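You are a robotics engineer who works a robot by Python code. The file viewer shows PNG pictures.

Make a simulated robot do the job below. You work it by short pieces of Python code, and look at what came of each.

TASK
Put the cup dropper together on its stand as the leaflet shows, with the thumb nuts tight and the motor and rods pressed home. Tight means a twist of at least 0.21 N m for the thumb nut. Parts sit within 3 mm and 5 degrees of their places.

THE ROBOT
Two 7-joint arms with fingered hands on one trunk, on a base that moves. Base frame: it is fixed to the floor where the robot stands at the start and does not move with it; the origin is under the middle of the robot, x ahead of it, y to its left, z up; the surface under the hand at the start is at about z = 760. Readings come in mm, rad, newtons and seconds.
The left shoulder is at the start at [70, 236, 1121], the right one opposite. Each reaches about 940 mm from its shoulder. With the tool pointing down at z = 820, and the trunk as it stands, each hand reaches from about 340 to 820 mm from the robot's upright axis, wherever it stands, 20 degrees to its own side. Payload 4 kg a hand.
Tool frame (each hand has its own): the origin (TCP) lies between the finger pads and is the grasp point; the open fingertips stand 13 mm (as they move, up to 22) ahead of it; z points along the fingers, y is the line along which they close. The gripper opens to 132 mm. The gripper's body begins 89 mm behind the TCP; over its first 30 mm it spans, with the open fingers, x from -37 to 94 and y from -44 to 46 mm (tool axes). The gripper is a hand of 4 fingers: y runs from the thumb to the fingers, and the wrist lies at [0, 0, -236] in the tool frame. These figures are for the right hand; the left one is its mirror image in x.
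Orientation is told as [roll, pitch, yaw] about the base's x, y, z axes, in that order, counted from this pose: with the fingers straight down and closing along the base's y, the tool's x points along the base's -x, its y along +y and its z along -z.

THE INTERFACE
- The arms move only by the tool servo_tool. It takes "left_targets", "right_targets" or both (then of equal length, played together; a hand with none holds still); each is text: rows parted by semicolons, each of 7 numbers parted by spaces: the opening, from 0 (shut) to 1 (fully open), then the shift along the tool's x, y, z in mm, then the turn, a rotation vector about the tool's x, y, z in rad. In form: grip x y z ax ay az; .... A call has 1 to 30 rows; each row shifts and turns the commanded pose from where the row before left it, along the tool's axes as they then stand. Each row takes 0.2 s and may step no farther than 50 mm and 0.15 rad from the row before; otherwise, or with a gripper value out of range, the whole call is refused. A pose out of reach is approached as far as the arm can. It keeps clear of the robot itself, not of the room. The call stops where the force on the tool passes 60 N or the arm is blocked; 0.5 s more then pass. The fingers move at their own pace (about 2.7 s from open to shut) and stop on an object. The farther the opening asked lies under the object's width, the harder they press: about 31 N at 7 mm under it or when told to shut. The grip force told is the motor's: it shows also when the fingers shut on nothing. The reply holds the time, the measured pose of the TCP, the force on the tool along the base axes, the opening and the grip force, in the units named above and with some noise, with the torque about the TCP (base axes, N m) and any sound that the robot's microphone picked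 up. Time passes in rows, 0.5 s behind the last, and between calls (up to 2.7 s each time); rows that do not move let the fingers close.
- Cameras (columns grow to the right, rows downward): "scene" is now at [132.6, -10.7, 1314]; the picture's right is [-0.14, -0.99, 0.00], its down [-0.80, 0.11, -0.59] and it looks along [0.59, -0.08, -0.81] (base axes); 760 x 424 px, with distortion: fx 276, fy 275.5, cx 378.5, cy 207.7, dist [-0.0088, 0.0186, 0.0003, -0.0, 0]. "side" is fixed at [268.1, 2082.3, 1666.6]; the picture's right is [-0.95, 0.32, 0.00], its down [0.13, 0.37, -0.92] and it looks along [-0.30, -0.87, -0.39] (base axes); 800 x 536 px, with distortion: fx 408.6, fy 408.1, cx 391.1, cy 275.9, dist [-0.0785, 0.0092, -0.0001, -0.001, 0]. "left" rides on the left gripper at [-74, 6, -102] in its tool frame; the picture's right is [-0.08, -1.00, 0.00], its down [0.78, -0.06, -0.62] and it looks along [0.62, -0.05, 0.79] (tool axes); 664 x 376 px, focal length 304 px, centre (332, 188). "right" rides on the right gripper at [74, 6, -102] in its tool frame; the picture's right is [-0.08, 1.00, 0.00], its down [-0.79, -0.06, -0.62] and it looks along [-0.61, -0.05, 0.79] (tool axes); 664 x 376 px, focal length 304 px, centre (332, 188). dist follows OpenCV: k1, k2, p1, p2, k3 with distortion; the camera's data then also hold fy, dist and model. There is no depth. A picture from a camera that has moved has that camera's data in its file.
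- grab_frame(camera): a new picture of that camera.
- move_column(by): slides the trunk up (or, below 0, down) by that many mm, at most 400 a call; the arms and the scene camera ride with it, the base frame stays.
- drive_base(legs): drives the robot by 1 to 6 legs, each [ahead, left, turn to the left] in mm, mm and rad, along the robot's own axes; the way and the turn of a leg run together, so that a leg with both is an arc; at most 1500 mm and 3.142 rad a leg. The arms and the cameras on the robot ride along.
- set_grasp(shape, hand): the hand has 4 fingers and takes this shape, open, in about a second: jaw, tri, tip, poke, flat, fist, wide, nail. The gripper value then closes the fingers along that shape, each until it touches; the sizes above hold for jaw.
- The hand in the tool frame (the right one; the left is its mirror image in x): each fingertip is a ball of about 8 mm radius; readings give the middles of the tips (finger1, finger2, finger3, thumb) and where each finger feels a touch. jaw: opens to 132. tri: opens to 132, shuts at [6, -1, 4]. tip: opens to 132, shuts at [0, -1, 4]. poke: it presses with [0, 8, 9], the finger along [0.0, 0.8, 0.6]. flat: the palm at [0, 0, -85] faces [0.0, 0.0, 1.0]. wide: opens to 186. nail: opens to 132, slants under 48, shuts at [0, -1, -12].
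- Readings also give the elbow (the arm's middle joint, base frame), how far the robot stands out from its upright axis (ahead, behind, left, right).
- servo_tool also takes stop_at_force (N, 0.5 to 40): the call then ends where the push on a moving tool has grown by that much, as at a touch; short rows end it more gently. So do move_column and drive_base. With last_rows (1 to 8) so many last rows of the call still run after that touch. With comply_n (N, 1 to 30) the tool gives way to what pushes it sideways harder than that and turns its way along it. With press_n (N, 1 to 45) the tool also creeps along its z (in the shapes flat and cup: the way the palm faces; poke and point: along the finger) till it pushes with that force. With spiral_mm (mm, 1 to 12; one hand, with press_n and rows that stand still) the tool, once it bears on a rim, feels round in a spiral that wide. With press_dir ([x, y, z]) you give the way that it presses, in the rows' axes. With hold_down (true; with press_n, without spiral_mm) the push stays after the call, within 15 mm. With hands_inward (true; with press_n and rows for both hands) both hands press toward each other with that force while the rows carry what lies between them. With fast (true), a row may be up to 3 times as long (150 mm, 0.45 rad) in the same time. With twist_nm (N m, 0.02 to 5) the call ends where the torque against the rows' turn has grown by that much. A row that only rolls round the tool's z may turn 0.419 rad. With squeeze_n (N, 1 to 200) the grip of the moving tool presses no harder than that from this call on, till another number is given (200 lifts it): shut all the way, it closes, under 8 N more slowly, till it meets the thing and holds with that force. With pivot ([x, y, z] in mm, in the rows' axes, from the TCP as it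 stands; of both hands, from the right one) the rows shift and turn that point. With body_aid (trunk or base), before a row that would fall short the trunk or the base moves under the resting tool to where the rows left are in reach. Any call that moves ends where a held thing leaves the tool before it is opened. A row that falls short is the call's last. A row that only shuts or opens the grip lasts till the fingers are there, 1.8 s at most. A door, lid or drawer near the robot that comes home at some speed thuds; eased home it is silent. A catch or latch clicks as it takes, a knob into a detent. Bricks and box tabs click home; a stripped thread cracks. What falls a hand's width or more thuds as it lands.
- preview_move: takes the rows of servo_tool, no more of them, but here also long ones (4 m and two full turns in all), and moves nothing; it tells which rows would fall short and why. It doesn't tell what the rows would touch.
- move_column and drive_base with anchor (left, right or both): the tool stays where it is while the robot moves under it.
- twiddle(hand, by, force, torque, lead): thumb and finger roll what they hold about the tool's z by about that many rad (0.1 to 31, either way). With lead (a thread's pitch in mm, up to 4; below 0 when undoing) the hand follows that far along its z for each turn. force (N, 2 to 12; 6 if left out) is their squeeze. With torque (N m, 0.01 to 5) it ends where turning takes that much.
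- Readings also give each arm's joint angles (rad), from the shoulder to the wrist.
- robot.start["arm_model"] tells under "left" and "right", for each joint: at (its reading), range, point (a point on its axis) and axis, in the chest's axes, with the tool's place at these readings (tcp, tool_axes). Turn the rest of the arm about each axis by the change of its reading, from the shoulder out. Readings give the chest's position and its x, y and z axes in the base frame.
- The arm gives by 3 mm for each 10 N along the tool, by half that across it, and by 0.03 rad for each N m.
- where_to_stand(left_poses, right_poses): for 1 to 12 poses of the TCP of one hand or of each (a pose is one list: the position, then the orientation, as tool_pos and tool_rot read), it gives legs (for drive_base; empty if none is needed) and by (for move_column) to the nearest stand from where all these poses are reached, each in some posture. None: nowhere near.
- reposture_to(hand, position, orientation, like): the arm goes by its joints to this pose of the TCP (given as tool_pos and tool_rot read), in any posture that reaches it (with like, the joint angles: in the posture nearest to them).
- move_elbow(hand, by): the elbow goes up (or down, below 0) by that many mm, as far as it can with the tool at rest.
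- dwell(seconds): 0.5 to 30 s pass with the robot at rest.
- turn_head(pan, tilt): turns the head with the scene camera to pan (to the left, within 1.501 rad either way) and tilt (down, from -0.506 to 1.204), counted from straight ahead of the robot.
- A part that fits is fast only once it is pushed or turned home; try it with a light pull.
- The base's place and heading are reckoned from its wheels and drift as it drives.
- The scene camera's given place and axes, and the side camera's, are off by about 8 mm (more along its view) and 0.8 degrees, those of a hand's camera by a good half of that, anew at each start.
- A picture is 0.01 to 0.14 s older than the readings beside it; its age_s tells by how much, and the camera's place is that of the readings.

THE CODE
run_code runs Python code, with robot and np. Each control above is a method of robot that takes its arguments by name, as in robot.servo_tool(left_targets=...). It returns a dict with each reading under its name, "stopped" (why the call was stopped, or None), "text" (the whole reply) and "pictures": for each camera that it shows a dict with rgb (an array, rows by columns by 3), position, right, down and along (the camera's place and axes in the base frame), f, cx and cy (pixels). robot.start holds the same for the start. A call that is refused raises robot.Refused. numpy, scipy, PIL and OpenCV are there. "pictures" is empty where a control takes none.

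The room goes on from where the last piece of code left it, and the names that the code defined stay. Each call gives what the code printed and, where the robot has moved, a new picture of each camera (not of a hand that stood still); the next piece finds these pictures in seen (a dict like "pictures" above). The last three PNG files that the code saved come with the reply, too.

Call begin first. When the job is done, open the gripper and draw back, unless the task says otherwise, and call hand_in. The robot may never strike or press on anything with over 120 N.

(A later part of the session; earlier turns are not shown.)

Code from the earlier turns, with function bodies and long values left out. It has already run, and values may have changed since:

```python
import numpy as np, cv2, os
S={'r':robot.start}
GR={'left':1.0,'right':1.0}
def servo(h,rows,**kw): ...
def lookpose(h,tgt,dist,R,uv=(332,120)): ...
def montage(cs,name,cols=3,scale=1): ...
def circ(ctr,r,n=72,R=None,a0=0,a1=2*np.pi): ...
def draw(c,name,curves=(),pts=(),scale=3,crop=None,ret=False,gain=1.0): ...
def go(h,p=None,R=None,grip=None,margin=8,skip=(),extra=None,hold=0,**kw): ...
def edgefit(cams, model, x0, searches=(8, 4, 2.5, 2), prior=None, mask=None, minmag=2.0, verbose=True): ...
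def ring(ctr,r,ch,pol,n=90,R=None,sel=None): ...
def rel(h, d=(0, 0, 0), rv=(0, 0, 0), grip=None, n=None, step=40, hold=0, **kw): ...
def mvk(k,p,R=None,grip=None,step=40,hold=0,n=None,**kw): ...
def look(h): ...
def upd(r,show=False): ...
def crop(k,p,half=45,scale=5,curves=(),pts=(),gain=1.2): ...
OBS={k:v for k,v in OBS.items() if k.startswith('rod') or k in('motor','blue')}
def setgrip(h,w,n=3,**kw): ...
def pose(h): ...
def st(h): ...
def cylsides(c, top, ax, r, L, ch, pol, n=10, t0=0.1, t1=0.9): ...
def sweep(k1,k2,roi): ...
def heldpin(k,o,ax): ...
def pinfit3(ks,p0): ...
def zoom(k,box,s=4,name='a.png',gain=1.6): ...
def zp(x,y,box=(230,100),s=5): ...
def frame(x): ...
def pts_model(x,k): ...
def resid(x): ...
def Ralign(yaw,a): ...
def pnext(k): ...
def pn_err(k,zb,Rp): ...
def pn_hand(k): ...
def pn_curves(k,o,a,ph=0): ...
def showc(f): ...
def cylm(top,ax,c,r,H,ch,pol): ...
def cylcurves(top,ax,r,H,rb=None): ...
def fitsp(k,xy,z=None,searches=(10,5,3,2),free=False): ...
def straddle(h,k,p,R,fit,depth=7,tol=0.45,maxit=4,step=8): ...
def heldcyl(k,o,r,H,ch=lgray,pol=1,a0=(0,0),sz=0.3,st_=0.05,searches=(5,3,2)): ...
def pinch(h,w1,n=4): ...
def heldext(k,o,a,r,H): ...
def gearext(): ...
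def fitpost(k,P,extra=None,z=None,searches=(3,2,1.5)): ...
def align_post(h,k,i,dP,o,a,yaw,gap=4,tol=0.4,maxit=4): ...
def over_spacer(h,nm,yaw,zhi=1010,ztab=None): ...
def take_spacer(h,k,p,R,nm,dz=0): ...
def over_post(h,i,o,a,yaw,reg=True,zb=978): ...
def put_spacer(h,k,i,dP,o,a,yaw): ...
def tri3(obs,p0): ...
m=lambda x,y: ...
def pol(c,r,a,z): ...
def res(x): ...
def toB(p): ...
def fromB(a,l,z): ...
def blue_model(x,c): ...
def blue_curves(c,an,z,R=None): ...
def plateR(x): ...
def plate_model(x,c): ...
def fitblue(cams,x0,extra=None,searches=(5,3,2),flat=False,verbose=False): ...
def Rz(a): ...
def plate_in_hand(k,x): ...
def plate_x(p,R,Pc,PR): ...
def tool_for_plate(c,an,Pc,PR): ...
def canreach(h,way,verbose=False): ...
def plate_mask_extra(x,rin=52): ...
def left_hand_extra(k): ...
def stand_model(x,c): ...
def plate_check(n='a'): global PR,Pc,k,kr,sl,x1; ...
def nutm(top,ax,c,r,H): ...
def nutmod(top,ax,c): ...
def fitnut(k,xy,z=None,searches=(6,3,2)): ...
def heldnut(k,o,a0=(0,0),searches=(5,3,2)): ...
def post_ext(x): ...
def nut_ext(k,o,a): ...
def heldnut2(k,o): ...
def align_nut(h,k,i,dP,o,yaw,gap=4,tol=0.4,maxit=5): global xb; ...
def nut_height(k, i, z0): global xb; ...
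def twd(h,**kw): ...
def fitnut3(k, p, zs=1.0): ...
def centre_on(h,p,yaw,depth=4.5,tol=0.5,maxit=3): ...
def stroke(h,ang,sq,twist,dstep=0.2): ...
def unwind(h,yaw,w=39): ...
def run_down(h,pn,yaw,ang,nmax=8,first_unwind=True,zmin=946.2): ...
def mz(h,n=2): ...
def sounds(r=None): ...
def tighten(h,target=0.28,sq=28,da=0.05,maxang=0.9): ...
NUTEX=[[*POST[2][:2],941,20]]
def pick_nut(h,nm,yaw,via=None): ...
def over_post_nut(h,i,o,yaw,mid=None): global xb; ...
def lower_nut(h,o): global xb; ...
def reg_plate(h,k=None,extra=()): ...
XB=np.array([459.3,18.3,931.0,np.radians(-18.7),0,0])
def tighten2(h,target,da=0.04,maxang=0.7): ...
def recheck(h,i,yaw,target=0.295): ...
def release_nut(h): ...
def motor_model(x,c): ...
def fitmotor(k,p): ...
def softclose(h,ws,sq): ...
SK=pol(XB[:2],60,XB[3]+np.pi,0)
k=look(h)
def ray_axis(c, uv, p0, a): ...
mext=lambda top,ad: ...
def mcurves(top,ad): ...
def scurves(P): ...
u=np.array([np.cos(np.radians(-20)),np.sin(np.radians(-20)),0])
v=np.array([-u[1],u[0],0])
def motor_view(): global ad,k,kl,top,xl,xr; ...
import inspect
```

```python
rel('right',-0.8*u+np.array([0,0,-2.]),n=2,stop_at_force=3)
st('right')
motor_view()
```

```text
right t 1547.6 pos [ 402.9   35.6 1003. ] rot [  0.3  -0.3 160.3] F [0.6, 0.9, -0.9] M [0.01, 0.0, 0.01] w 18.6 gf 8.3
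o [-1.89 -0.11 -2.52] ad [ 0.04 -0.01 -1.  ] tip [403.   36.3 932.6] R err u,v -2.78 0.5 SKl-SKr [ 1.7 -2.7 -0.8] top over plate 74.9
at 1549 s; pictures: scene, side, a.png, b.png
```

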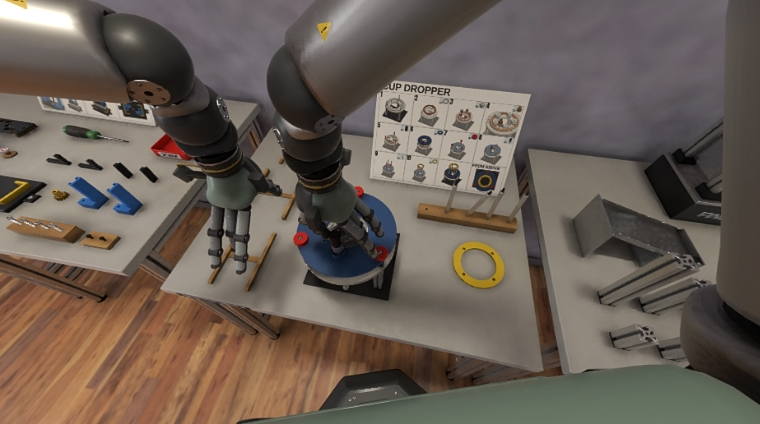

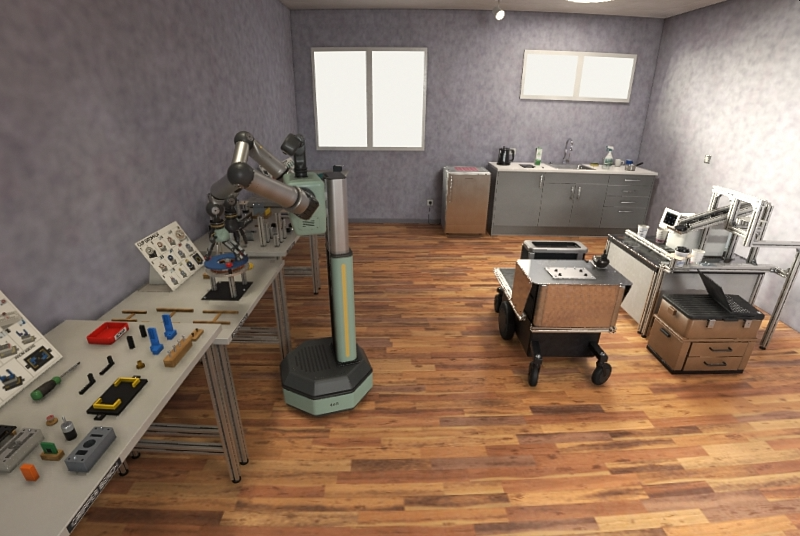

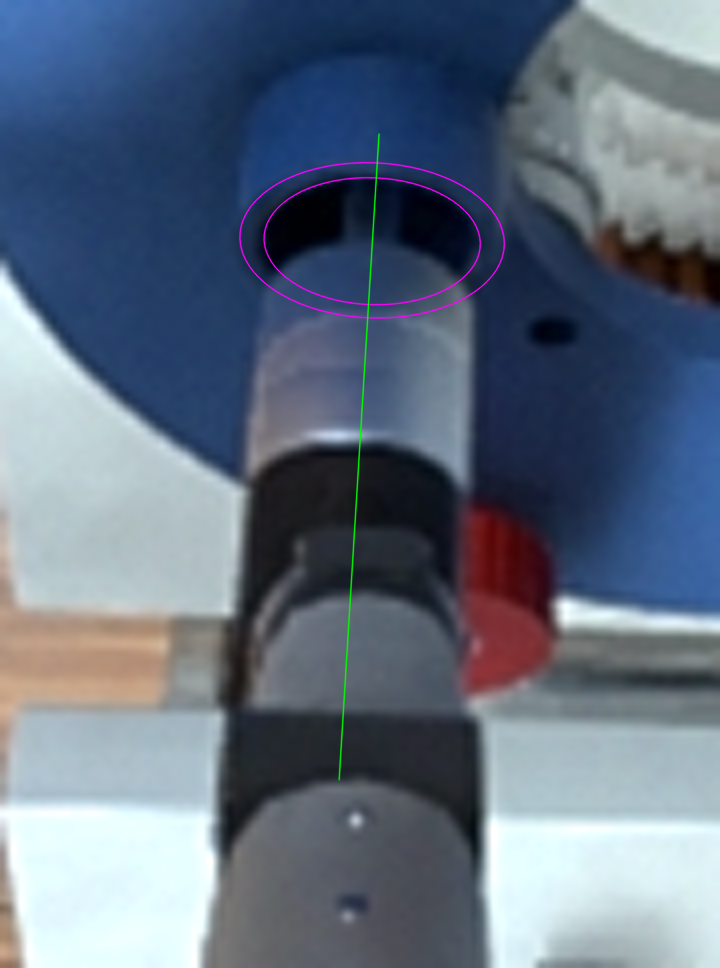

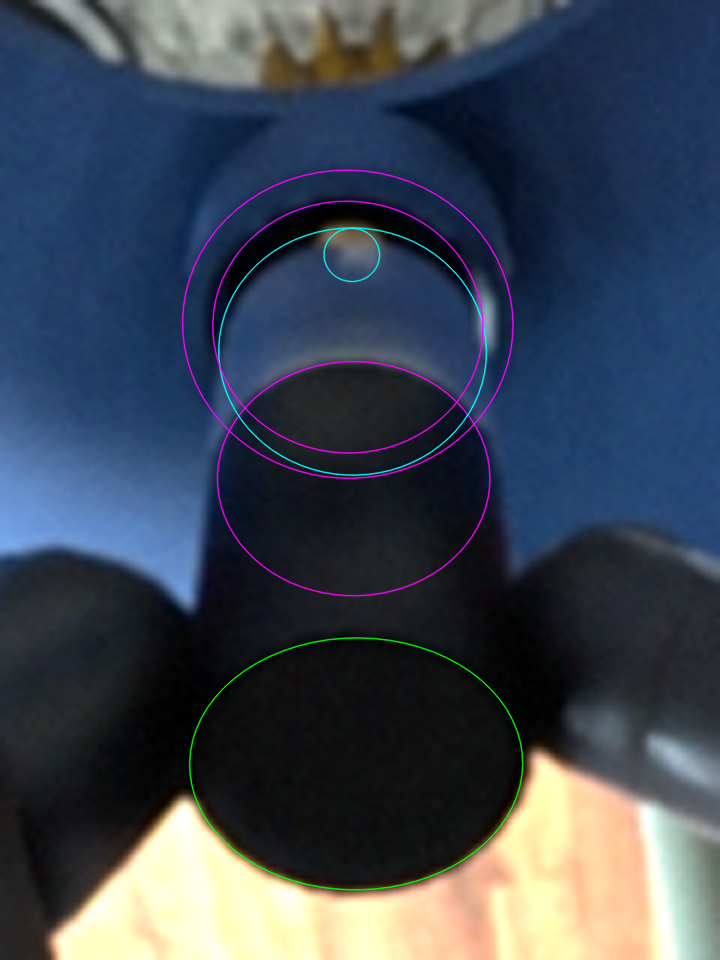

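```python
r=rel('right',np.array([0,0,-24.])+0.3*v,n=16,stop_at_force=3.5)
print(r['stopped'])
st('right')
motor_view()
```

```text
STOPPED: stopped in row 15 (right hand): the force on the tool changed by as much as was asked; the commanded pose now 
  > heard: snap
stopped in row 15 (right hand): the force on the tool changed by as much as was asked; the commanded pose now lies on the row's line, as far along as the tool got
right t 1552.2 pos [402.5  36.4 983.8] rot [  0.3  -0.3 160.2] F [1.1, -0.5, 1.0] M [-0.02, -0.01, 0.01] w 15.5 gf 7.6
o [-0.28 -0.36 -2.52] ad [ 0.01 -0.01 -1.  ] tip [402.6  36.3 913.9] R err u,v -1.98 0.47 SKl-SKr [ 1.3 -2.3 -0.4] top over plate 56.6
at 1553 s; pictures: scene, right, side, a.png, b.png
```

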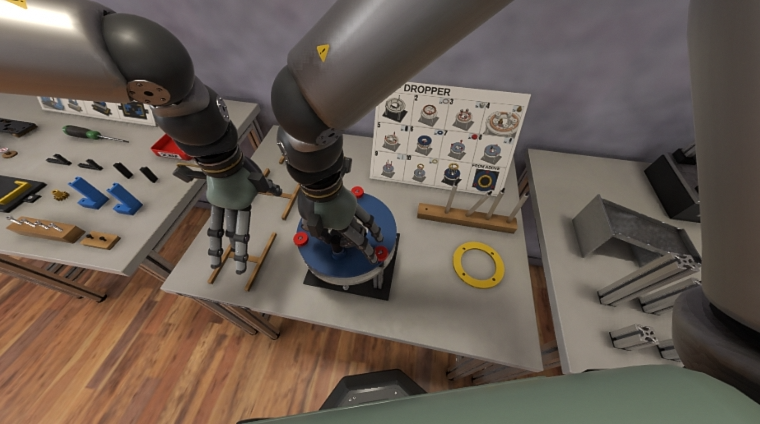

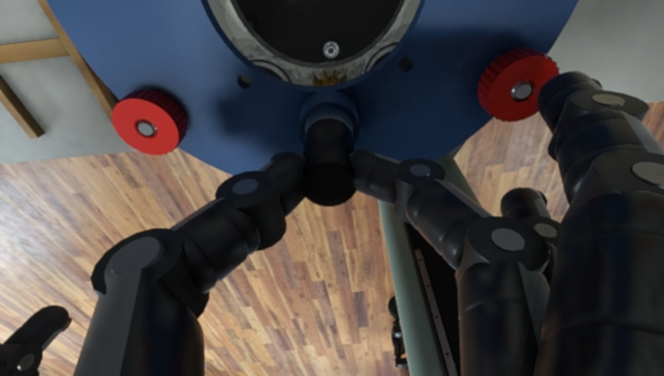

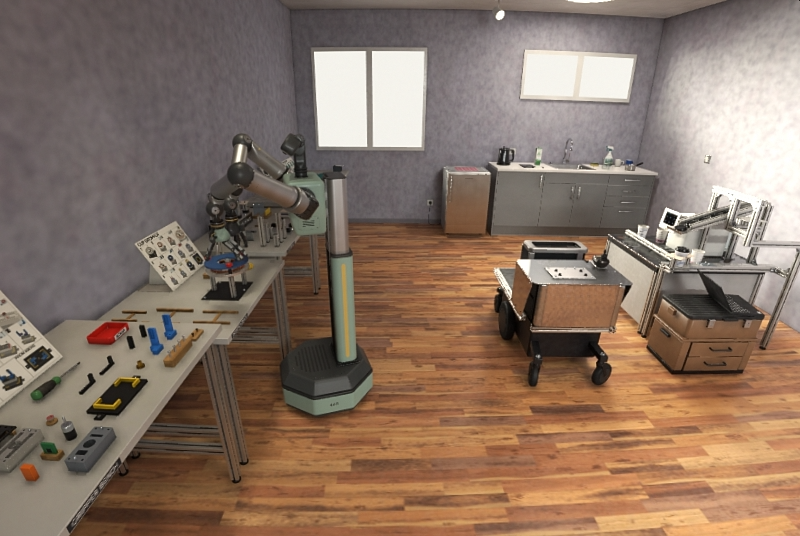

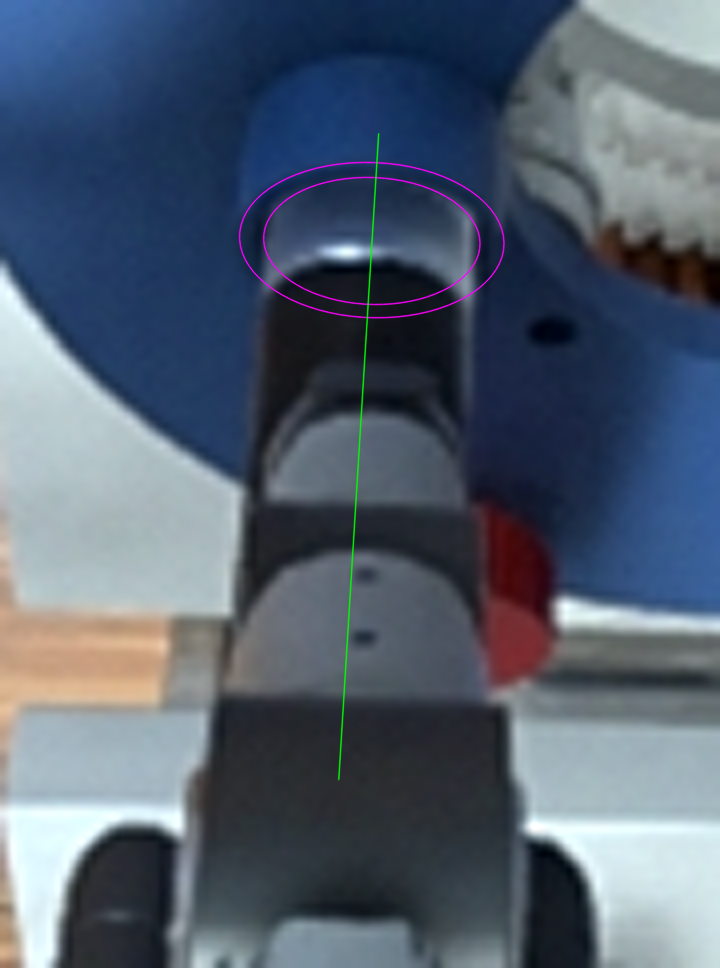

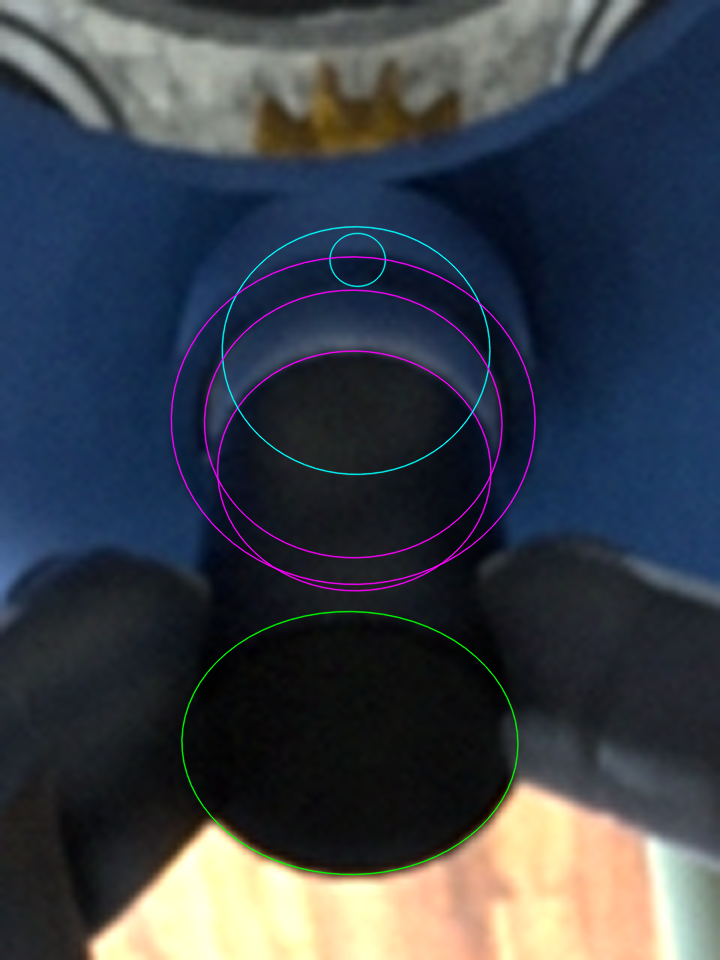

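```python
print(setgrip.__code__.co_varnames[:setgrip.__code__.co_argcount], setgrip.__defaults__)
setgrip('right',40,3)
st('right')
rel('right',np.array([0,0,35.]),n=3,hold=1)
st('right')
k=look('right'); kl=look('left')
SKp=pol(XB[:3],60,np.degrees(XB[3])+180,XB[2]) if False else None
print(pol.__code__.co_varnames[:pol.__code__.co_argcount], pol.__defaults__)
print(SK)
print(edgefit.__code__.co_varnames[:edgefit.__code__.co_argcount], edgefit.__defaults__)
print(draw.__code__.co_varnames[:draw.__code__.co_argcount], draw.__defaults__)
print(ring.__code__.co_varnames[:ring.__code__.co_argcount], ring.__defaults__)
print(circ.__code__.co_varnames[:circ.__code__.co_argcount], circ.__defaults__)
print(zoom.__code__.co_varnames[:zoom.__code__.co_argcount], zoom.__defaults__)
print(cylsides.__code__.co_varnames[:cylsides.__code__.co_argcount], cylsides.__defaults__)
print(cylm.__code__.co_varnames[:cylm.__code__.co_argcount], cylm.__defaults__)
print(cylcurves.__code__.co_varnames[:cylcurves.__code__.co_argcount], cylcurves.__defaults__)
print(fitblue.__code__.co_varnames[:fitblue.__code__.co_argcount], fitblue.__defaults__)
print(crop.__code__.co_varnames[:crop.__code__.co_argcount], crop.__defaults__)
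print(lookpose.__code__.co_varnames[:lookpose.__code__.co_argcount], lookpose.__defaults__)
print(k.keys())
print(OBS.keys() if isinstance(OBS,dict) else OBS)
```

```text
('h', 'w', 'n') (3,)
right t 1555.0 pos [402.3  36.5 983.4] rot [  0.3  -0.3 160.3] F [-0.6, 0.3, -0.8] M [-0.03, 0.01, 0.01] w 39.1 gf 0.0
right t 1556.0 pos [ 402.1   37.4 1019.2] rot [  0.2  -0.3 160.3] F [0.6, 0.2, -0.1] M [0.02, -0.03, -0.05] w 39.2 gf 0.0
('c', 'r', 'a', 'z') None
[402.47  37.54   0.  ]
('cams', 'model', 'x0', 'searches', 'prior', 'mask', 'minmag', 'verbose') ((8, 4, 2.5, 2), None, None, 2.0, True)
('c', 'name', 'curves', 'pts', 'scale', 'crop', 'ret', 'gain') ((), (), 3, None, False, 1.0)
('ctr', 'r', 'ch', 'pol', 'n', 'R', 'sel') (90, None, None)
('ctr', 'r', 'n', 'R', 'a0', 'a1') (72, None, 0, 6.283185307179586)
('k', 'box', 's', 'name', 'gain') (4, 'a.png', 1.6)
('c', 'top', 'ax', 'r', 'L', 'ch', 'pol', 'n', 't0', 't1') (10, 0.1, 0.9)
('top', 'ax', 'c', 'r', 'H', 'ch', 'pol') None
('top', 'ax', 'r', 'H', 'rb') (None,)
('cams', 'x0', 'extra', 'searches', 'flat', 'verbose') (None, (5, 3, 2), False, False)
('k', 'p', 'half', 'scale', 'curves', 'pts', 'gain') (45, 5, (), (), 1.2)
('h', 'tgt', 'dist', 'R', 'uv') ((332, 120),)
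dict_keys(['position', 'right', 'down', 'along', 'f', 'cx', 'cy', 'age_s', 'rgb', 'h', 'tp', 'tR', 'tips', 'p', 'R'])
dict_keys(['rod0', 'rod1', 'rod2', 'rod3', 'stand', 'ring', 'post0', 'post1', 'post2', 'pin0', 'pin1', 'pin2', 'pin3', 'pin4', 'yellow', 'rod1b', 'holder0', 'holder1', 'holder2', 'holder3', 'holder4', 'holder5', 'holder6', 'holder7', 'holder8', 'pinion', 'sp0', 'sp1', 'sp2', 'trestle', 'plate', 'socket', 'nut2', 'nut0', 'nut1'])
at 1557 s; pictures: scene, right, side
```

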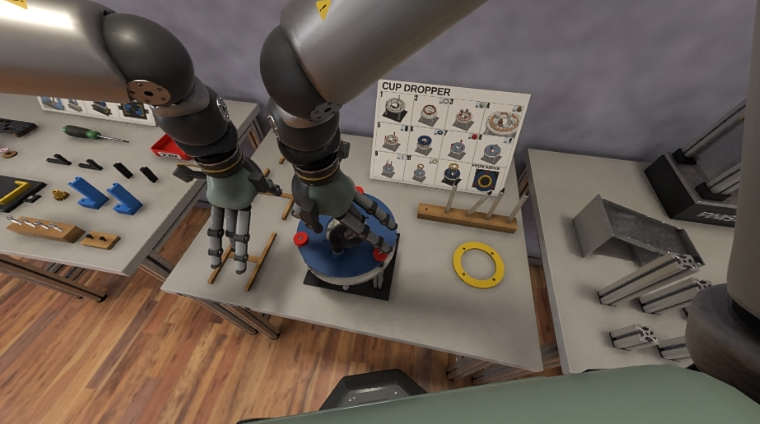

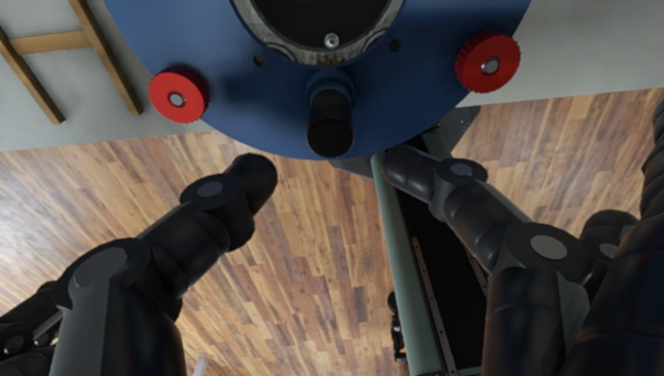

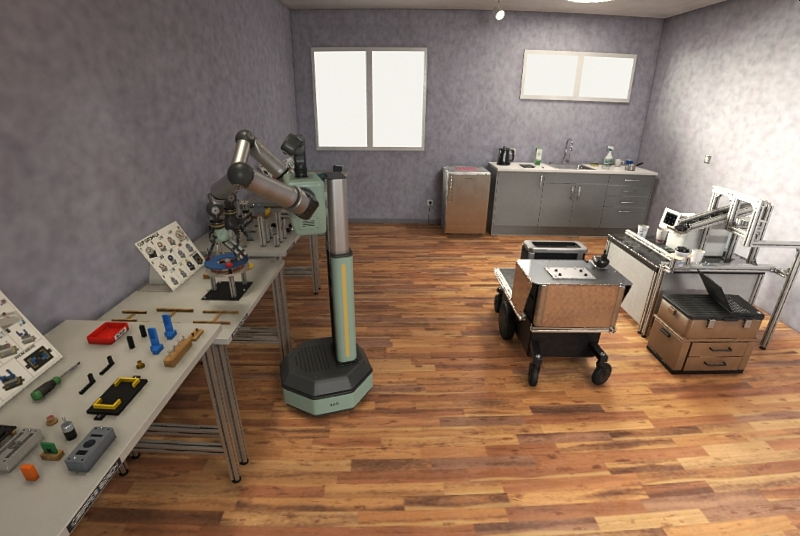

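```python
print(OBS['socket'], OBS['rod0'], OBS['rod1'], OBS['rod1b'], OBS['holder0'])
def motor_h():
    global k,kl
    k=look('right'); kl=look('left')
    tiles=[]
    for kk in (k,kl):
        xb=fitblue([kk],XB,extra=NUTEX,flat=True)
        xb=xb[0] if isinstance(xb,tuple) else xb
        s=pol(xb[:3],60,np.degrees(xb[3])+180,xb[2])
        print(np.round(xb,2),s)
        cs=[circ(s+np.array([0,0,14.2]),11.3),circ(s+np.array([0,0,52.]),10.1),circ(s+np.array([0,0,19.5]),11)]
        tiles.append(crop(kk,s+np.array([0,0,28.]),55,7,cs,(),1.8))
    montage(tiles,'a.png') 
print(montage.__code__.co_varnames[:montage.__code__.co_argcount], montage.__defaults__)
motor_h()
```

```text
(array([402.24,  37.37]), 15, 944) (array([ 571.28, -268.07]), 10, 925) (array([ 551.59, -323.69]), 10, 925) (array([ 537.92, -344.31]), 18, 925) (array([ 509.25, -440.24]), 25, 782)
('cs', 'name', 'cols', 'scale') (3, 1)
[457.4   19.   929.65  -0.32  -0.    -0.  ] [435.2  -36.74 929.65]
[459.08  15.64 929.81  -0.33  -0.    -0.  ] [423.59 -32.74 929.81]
at 1558 s; pictures: scene, side
```

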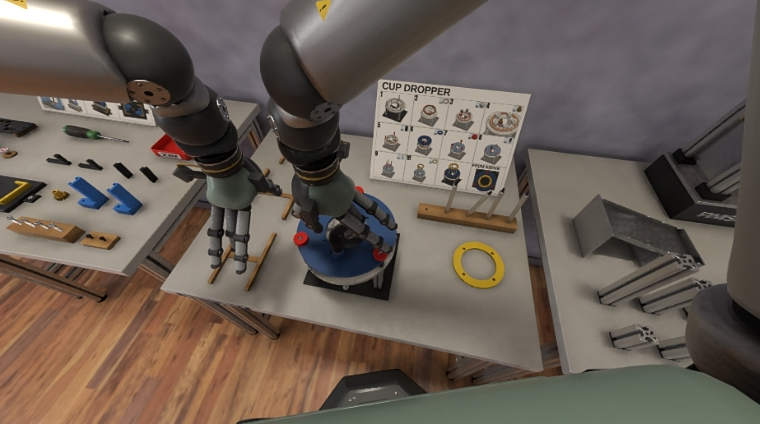

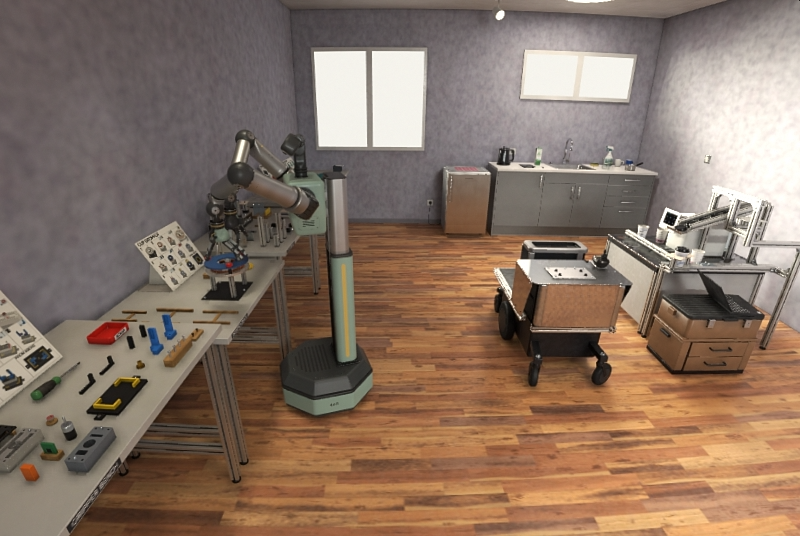

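```python
from PIL import Image
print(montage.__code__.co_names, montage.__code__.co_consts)
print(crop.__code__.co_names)
def save_tiles(tiles,name):
    ims=[np.asarray(t) for t in tiles]
    H=max(i.shape[0] for i in ims)
    ims=[np.pad(i,((0,H-i.shape[0]),(0,4),(0,0))) for i in ims]
    Image.fromarray(np.hstack(ims).astype(np.uint8)).save(name)
def motor_h():
    global k,kl
    k=look('right'); kl=look('left')
    tiles=[]
    for kk in (k,kl):
        xb=fitblue([kk],XB,extra=NUTEX,flat=True)
        s=pol(xb[:3],60,xb[3]+np.pi,xb[2])
        print(np.round(xb,2),s)
        cs=[circ(s+np.array([0,0,14.2]),11.3),circ(s+np.array([0,0,52.]),10.1),circ(s+np.array([0,0,19.5]),11)]
        tiles.append(crop(kk,s+np.array([0,0,28.]),55,7,cs,(),1.8))
    print(type(tiles[0]))
    save_tiles(tiles,'m1.png')
motor_h()
```

```text
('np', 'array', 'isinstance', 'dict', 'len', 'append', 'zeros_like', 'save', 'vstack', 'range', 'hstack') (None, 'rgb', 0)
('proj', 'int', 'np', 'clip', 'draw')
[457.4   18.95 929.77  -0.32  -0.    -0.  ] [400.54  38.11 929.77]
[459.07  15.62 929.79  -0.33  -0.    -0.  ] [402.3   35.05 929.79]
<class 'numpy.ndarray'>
at 1559 s; pictures: scene, side, m1.png
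```

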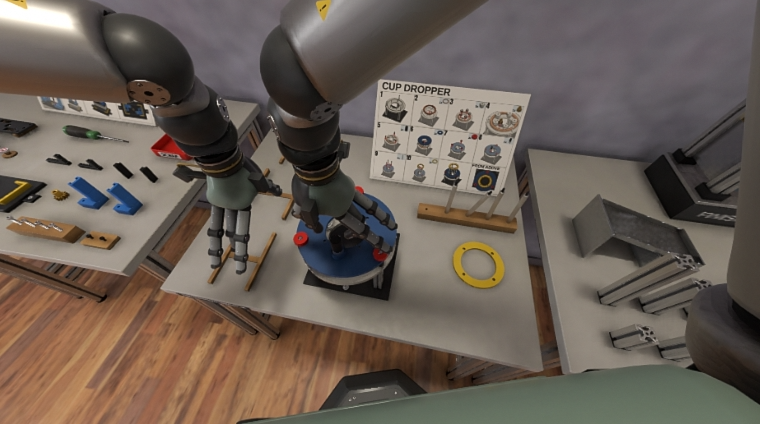

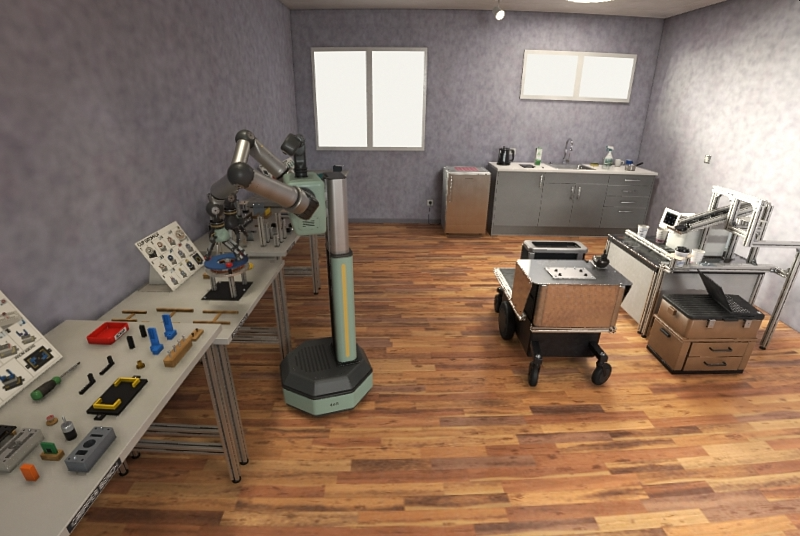

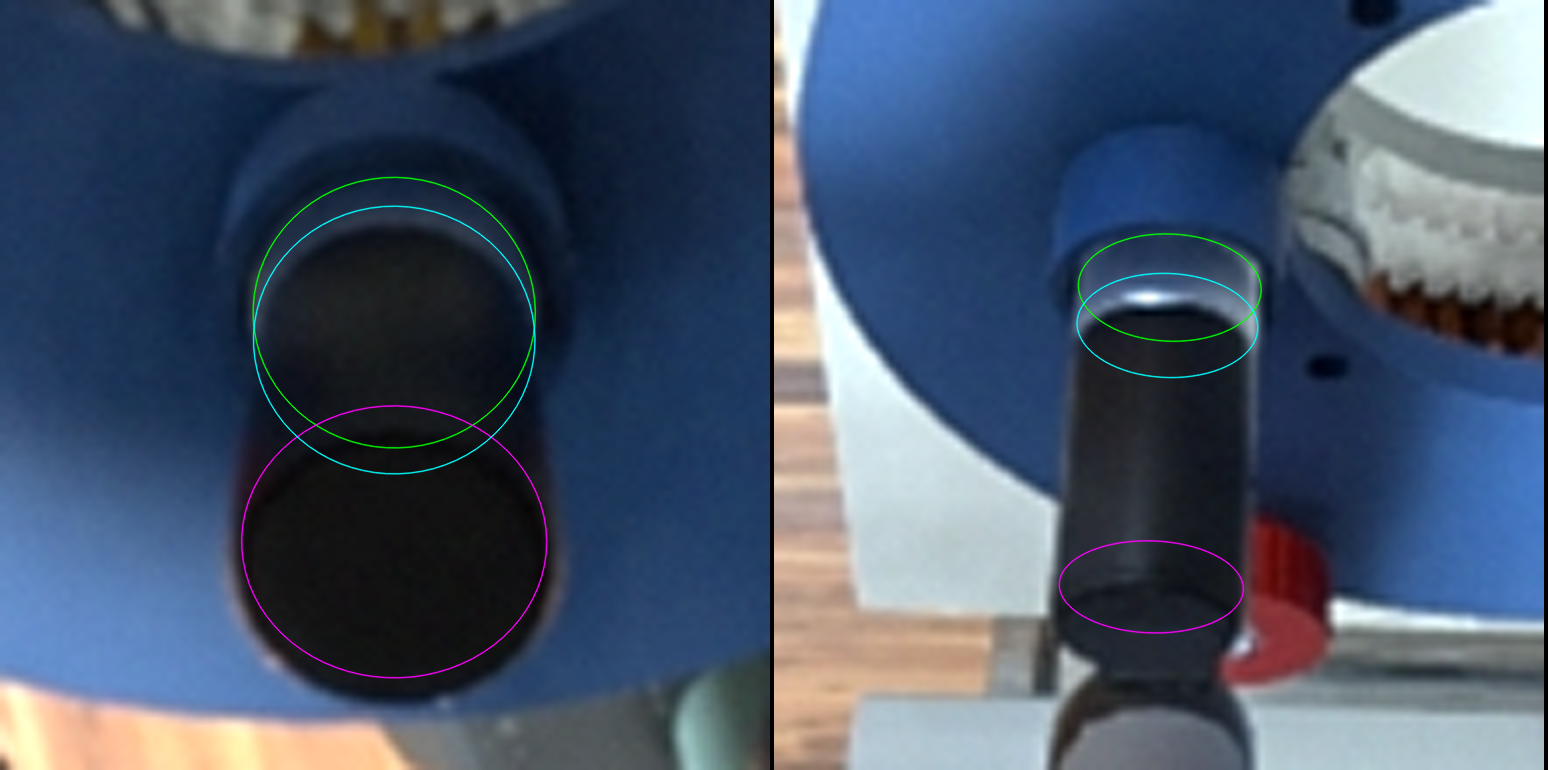

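```python
OBS['motor']=(np.array([402.3,37.0]),11,988)
r=servo('right',[[0,0,0,0,0,0,0]]*3,squeeze_n=15) if False else None
setgrip('right',0,4,squeeze_n=15)
st('right'); print(S['r'].keys())
print(S['r']['text'])
```

```text
right t 1561.7 pos [ 402.3   37.4 1018.8] rot [  0.3  -0.3 160.3] F [0.4, 0.0, -0.2] M [0.0, -0.05, 0.0] w 0.1 gf 14.8
dict_keys(['stopped', 'text', 't', 'left_tool_pos', 'left_tool_rot', 'left_wrist_force', 'left_mean force', 'left_moment', 'left_gripper_width', 'left_finger_force', 'left_shape', 'left_fingertips', 'left_joint angles', 'left_elbow', 'right_tool_pos', 'right_tool_rot', 'right_wrist_force', 'right_mean force', 'right_moment', 'right_gripper_width', 'right_finger_force', 'right_shape', 'right_fingertips', 'right_joint angles', 'right_elbow', "right joints allow a turn about the tool's z of", 'trunk travel left (down, up)', 'robot x, y, heading', 'stands out', 'chest position', 'chest axes', 'head pan, tilt', 'pictures'])
t: 1561.7
left_tool_pos: [458.2, 183.1, 999.4]
left_tool_rot: [-0.001, 0.002, 1.231]
left_wrist_force: [0.1, -0.6, -0.1]
left_mean force: [-0.13, -0.13, -0.02]
left_moment: [-0.01, -0.01, 0.01]
left_gripper_width: 131.9
left_finger_force: 0.0
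left_shape: tip
left_fingertips: [[-22.4, 101.4, -11.9], [0.2, 74.2, 4.9], [23.2, 101.9, -11.6], [0.6, -75.8, 3.9]]
left_joint angles: [2.251, 0.593, -2.194, 2.107, -1.112, 0.367, -0.49]
left_elbow: [313.9, 418.2, 1412.9]
right_tool_pos: [404.8, 43.3, 1018.8]
right_tool_rot: [0.005, -0.006, 2.8]
right_wrist_force: [0.4, 0.0, -0.2]
right_mean force: [0.12, 0.03, 0.08]
right_moment: [0.0, -0.05, 0.0]
right_gripper_width: 0.1
right_finger_force: 14.8
right_shape: tip
right_fingertips: [[22.6, 91.4, -4.1], [-0.7, 6.6, 5.3], [-23.8, 90.2, -2.9], [0.6, -4.4, 2.9]]
right_joint angles: [2.468, -0.037, -2.21, 2.0, -0.616, 0.581, -0.77]
right_elbow: [296.7, -191.3, 1494.0]
right joints allow a turn about the tool's z of: [4.014, -2.443]
trunk travel left (down, up): [-717.0, 223.0]
robot x, y, heading: [-0.9, 6.9, 0.003]
stands out: [546.0, 288.0, 489.0, 302.0]
chest position: [2.5, 8.9, 1238.0]
chest axes: [[1.0, 0.0033, -0.0033], [-0.0033, 1.0, -0.001], [0.0033, 0.001, 1.0]]
head pan, tilt: [-0.141, 0.935]
at 1562 s; pictures: scene, right, side
```

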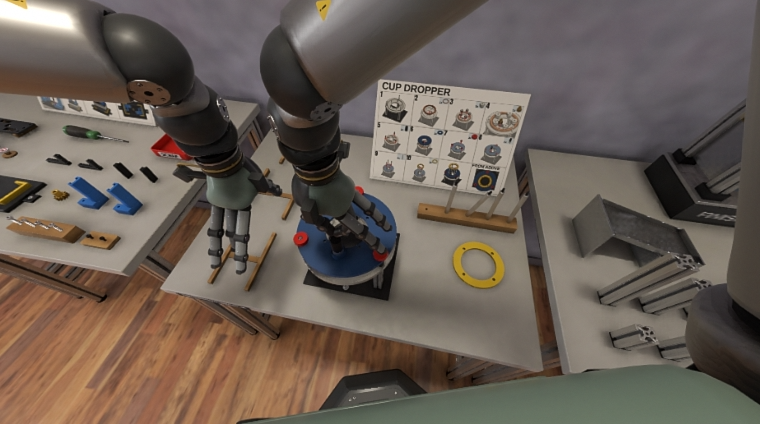

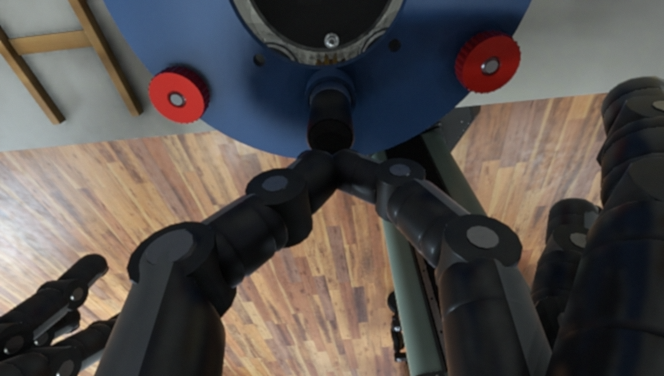

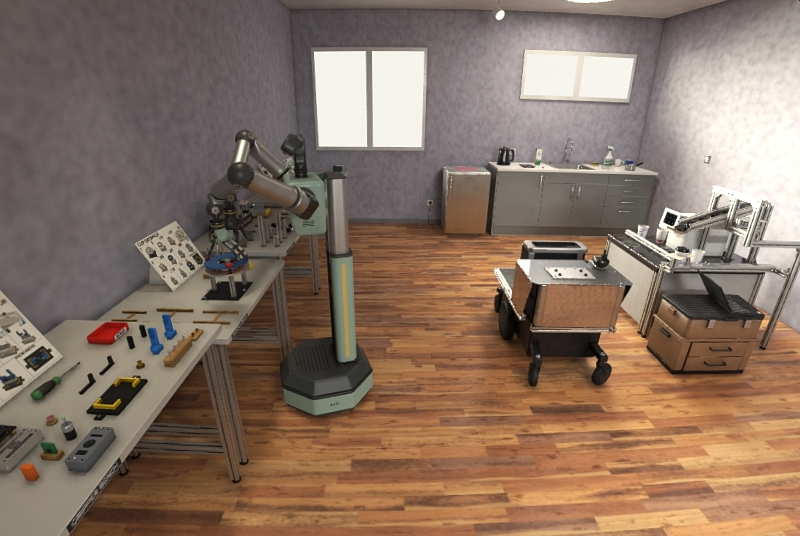

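```python
p,R=pose('right')
tgt=np.array([402.4,36.6,1006.])-2.5*R[:,1]
rel('right',tgt-p,n=2)
st('right')
r=rel('right',np.array([0,0,-10.]),n=10,stop_at_force=3)
st('right'); print(S['r']['right_fingertips'])
for F in (8,14,20):
    r=servo('right',[[GR['right'],0,0,0,0,0,0]]*6,press_n=F) if False else None
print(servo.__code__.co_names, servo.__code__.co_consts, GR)
```

```text
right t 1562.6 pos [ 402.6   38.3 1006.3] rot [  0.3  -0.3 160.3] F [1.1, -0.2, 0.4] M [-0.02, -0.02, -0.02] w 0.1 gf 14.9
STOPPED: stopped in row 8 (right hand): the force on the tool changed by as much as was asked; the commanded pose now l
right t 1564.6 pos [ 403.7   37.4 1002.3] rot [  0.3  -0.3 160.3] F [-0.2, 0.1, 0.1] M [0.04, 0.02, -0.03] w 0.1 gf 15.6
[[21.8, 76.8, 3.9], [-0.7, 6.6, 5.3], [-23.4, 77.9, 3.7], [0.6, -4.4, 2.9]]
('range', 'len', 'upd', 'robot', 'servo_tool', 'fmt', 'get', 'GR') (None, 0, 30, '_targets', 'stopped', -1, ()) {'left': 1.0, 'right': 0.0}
at 1565 s; pictures: scene, right, side
```

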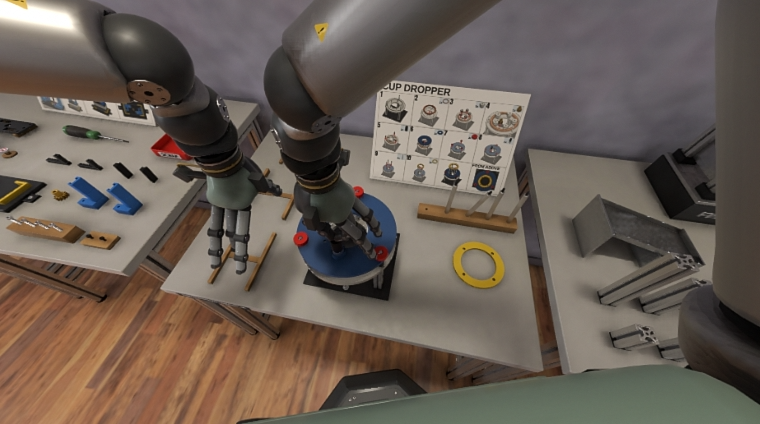

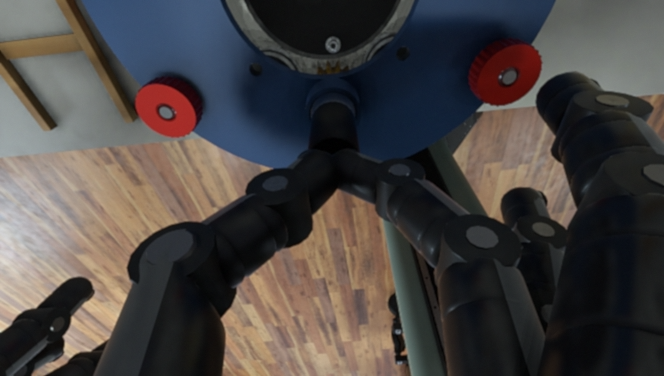

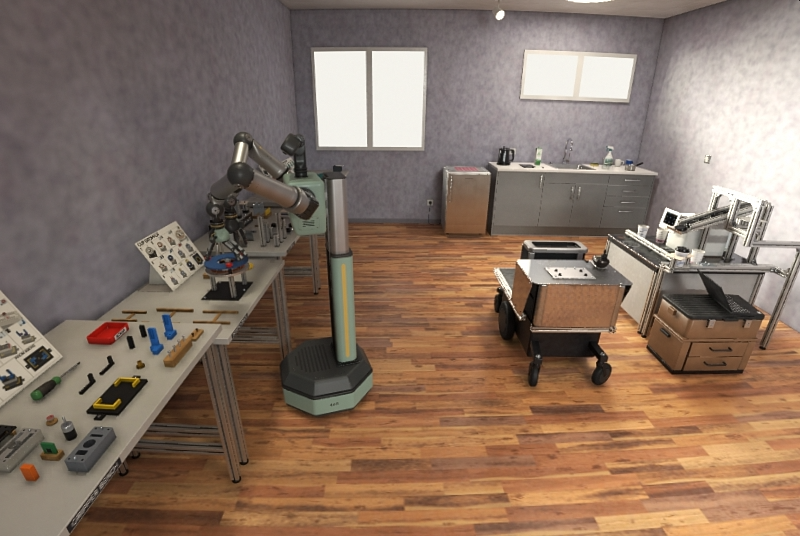

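```python
def pushlog(h,Fmax,step=1.5,nmax=14):
    out=[]
    for i in range(nmax):
        g=GR[h]
        r=robot.servo_tool(**{h+'_targets':f"{g} 0 0 {step} 0 0 0; {g} 0 0 0 0 0 0; {g} 0 0 0 0 0 0"})
        upd(r)
        p,R=pose(h); F=r[h+'_mean force'] if h+'_mean force' in r else r[h+'_wrist_force']
        t=np.array(r[h+'_fingertips'])
        print(i,'p',np.round(p,1),'F',np.round(F,1),'M',r[h+'_moment'],'tips',t[1],t[3],'w',r[h+'_gripper_width'])
        out.append((p[2],F[2]))
        if r['stopped'] or abs(F[2])>Fmax: break
    return out
o=pushlog('right',22)
```

```text
0 p [ 403.6   37.6 1002.1] F [ 0.1 -0.4  3.6] M [-0.04, -0.01, 0.01] tips [-0.7  6.6  5.3] [ 0.6 -4.4  2.9] w 0.1
1 p [ 403.6   37.5 1002. ] F [-0.1  0.3  6.5] M [-0.01, -0.02, -0.01] tips [-0.7  6.6  5.3] [ 0.6 -4.4  2.9] w 0.1
2 p [ 403.6   37.7 1001.9] F [-1.1 -1.2 11.4] M [0.0, 0.01, 0.01] tips [-0.7  6.6  5.3] [ 0.6 -4.4  2.9] w 0.1
3 p [ 403.6   37.6 1001.9] F [-1.2 -0.7 13.8] M [0.0, 0.04, 0.01] tips [-0.7  6.6  5.3] [ 0.6 -4.4  2.9] w 0.1
4 p [ 403.6   37.7 1001.8] F [-1.6 -0.4 19. ] M [0.02, 0.03, -0.02] tips [-0.7  6.6  5.3] [ 0.6 -5.3  2. ] w 0.1
5 p [ 405.1   38.1 1002.1] F [-1.5 -1.  21.1] M [0.02, 0.0, 0.0] tips [-0.7  6.6  5.3] [ 0.6 -5.3  2. ] w 0.1
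6 p [ 405.1   38.3 1002. ] F [-2.2 -0.8 24.7] M [-0.04, 0.01, 0.03] tips [0.1 7.4 3.8] [-0.1 -3.6  1.7] w 0.1
at 1570 s; pictures: scene, side
```

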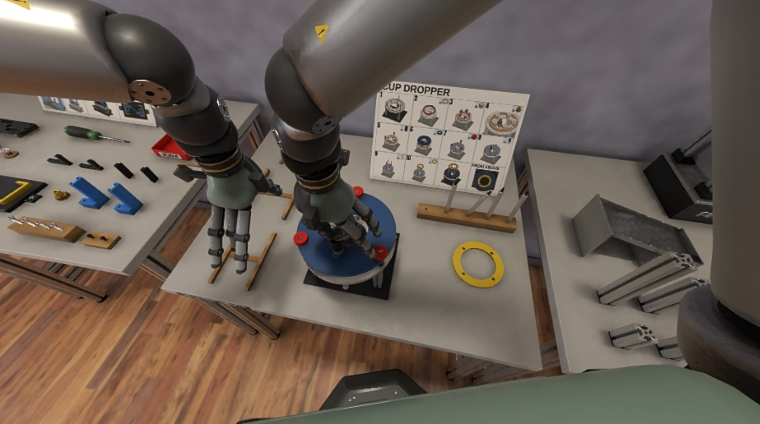

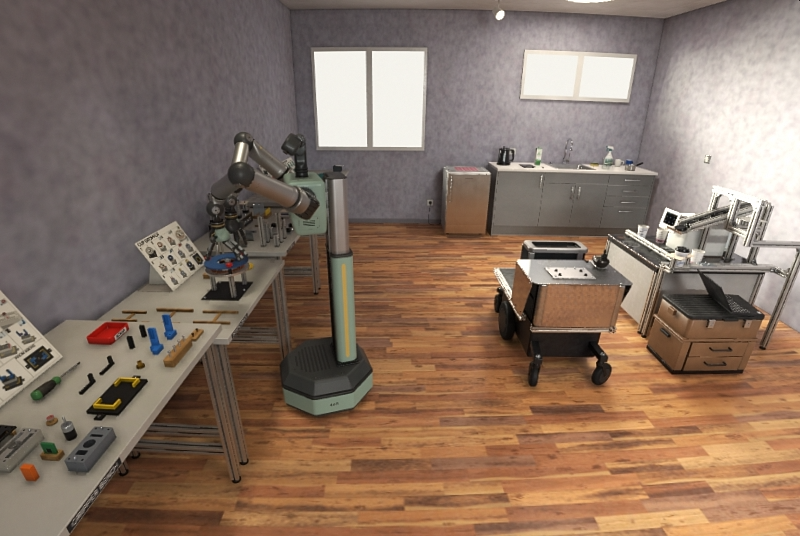

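```python
o=pushlog('right',36,nmax=6)
rel('right',np.array([0,0,32.]),n=4,hold=1)
st('right')
setgrip('right',40,4)
motor_h()
```

```text
0 p [ 405.2   38.3 1001.9] F [-2.  -0.9 25.8] M [-0.02, 0.04, 0.0] tips [0.1 7.4 3.8] [-0.1 -3.6  1.7] w 0.1
1 p [ 405.2   38.4 1001.8] F [-2.4 -0.5 30.7] M [-0.02, 0.01, 0.01] tips [0.1 7.4 3.8] [-0.1 -3.6  1.7] w 0.1
2 p [ 403.6   38.3 1001.7] F [-3.4 -2.2 35.3] M [-0.03, 0.11, 0.01] tips [-0.4  8.4  3.7] [-0.1 -3.6  1.7] w 0.1
3 p [ 403.7   38.4 1001.7] F [-3.5 -1.6 38.3] M [-0.06, 0.05, -0.02] tips [-0.4  8.4  3.7] [-0.1 -3.6  1.7] w 0.1
right t 1573.6 pos [ 404.    38.5 1018.2] rot [  0.5  -0.3 160.2] F [-0.4, -0.2, -0.4] M [0.01, -0.02, 0.01] w 0.1 gf 15.0
[457.67  17.65 930.53  -0.33  -0.    -0.  ] [400.81  36.81 930.53]
[458.83  16.13 929.5   -0.33  -0.    -0.  ] [402.06  35.53 929.5 ]
<class 'numpy.ndarray'>
at 1576 s; pictures: scene, right, side, m1.png
```

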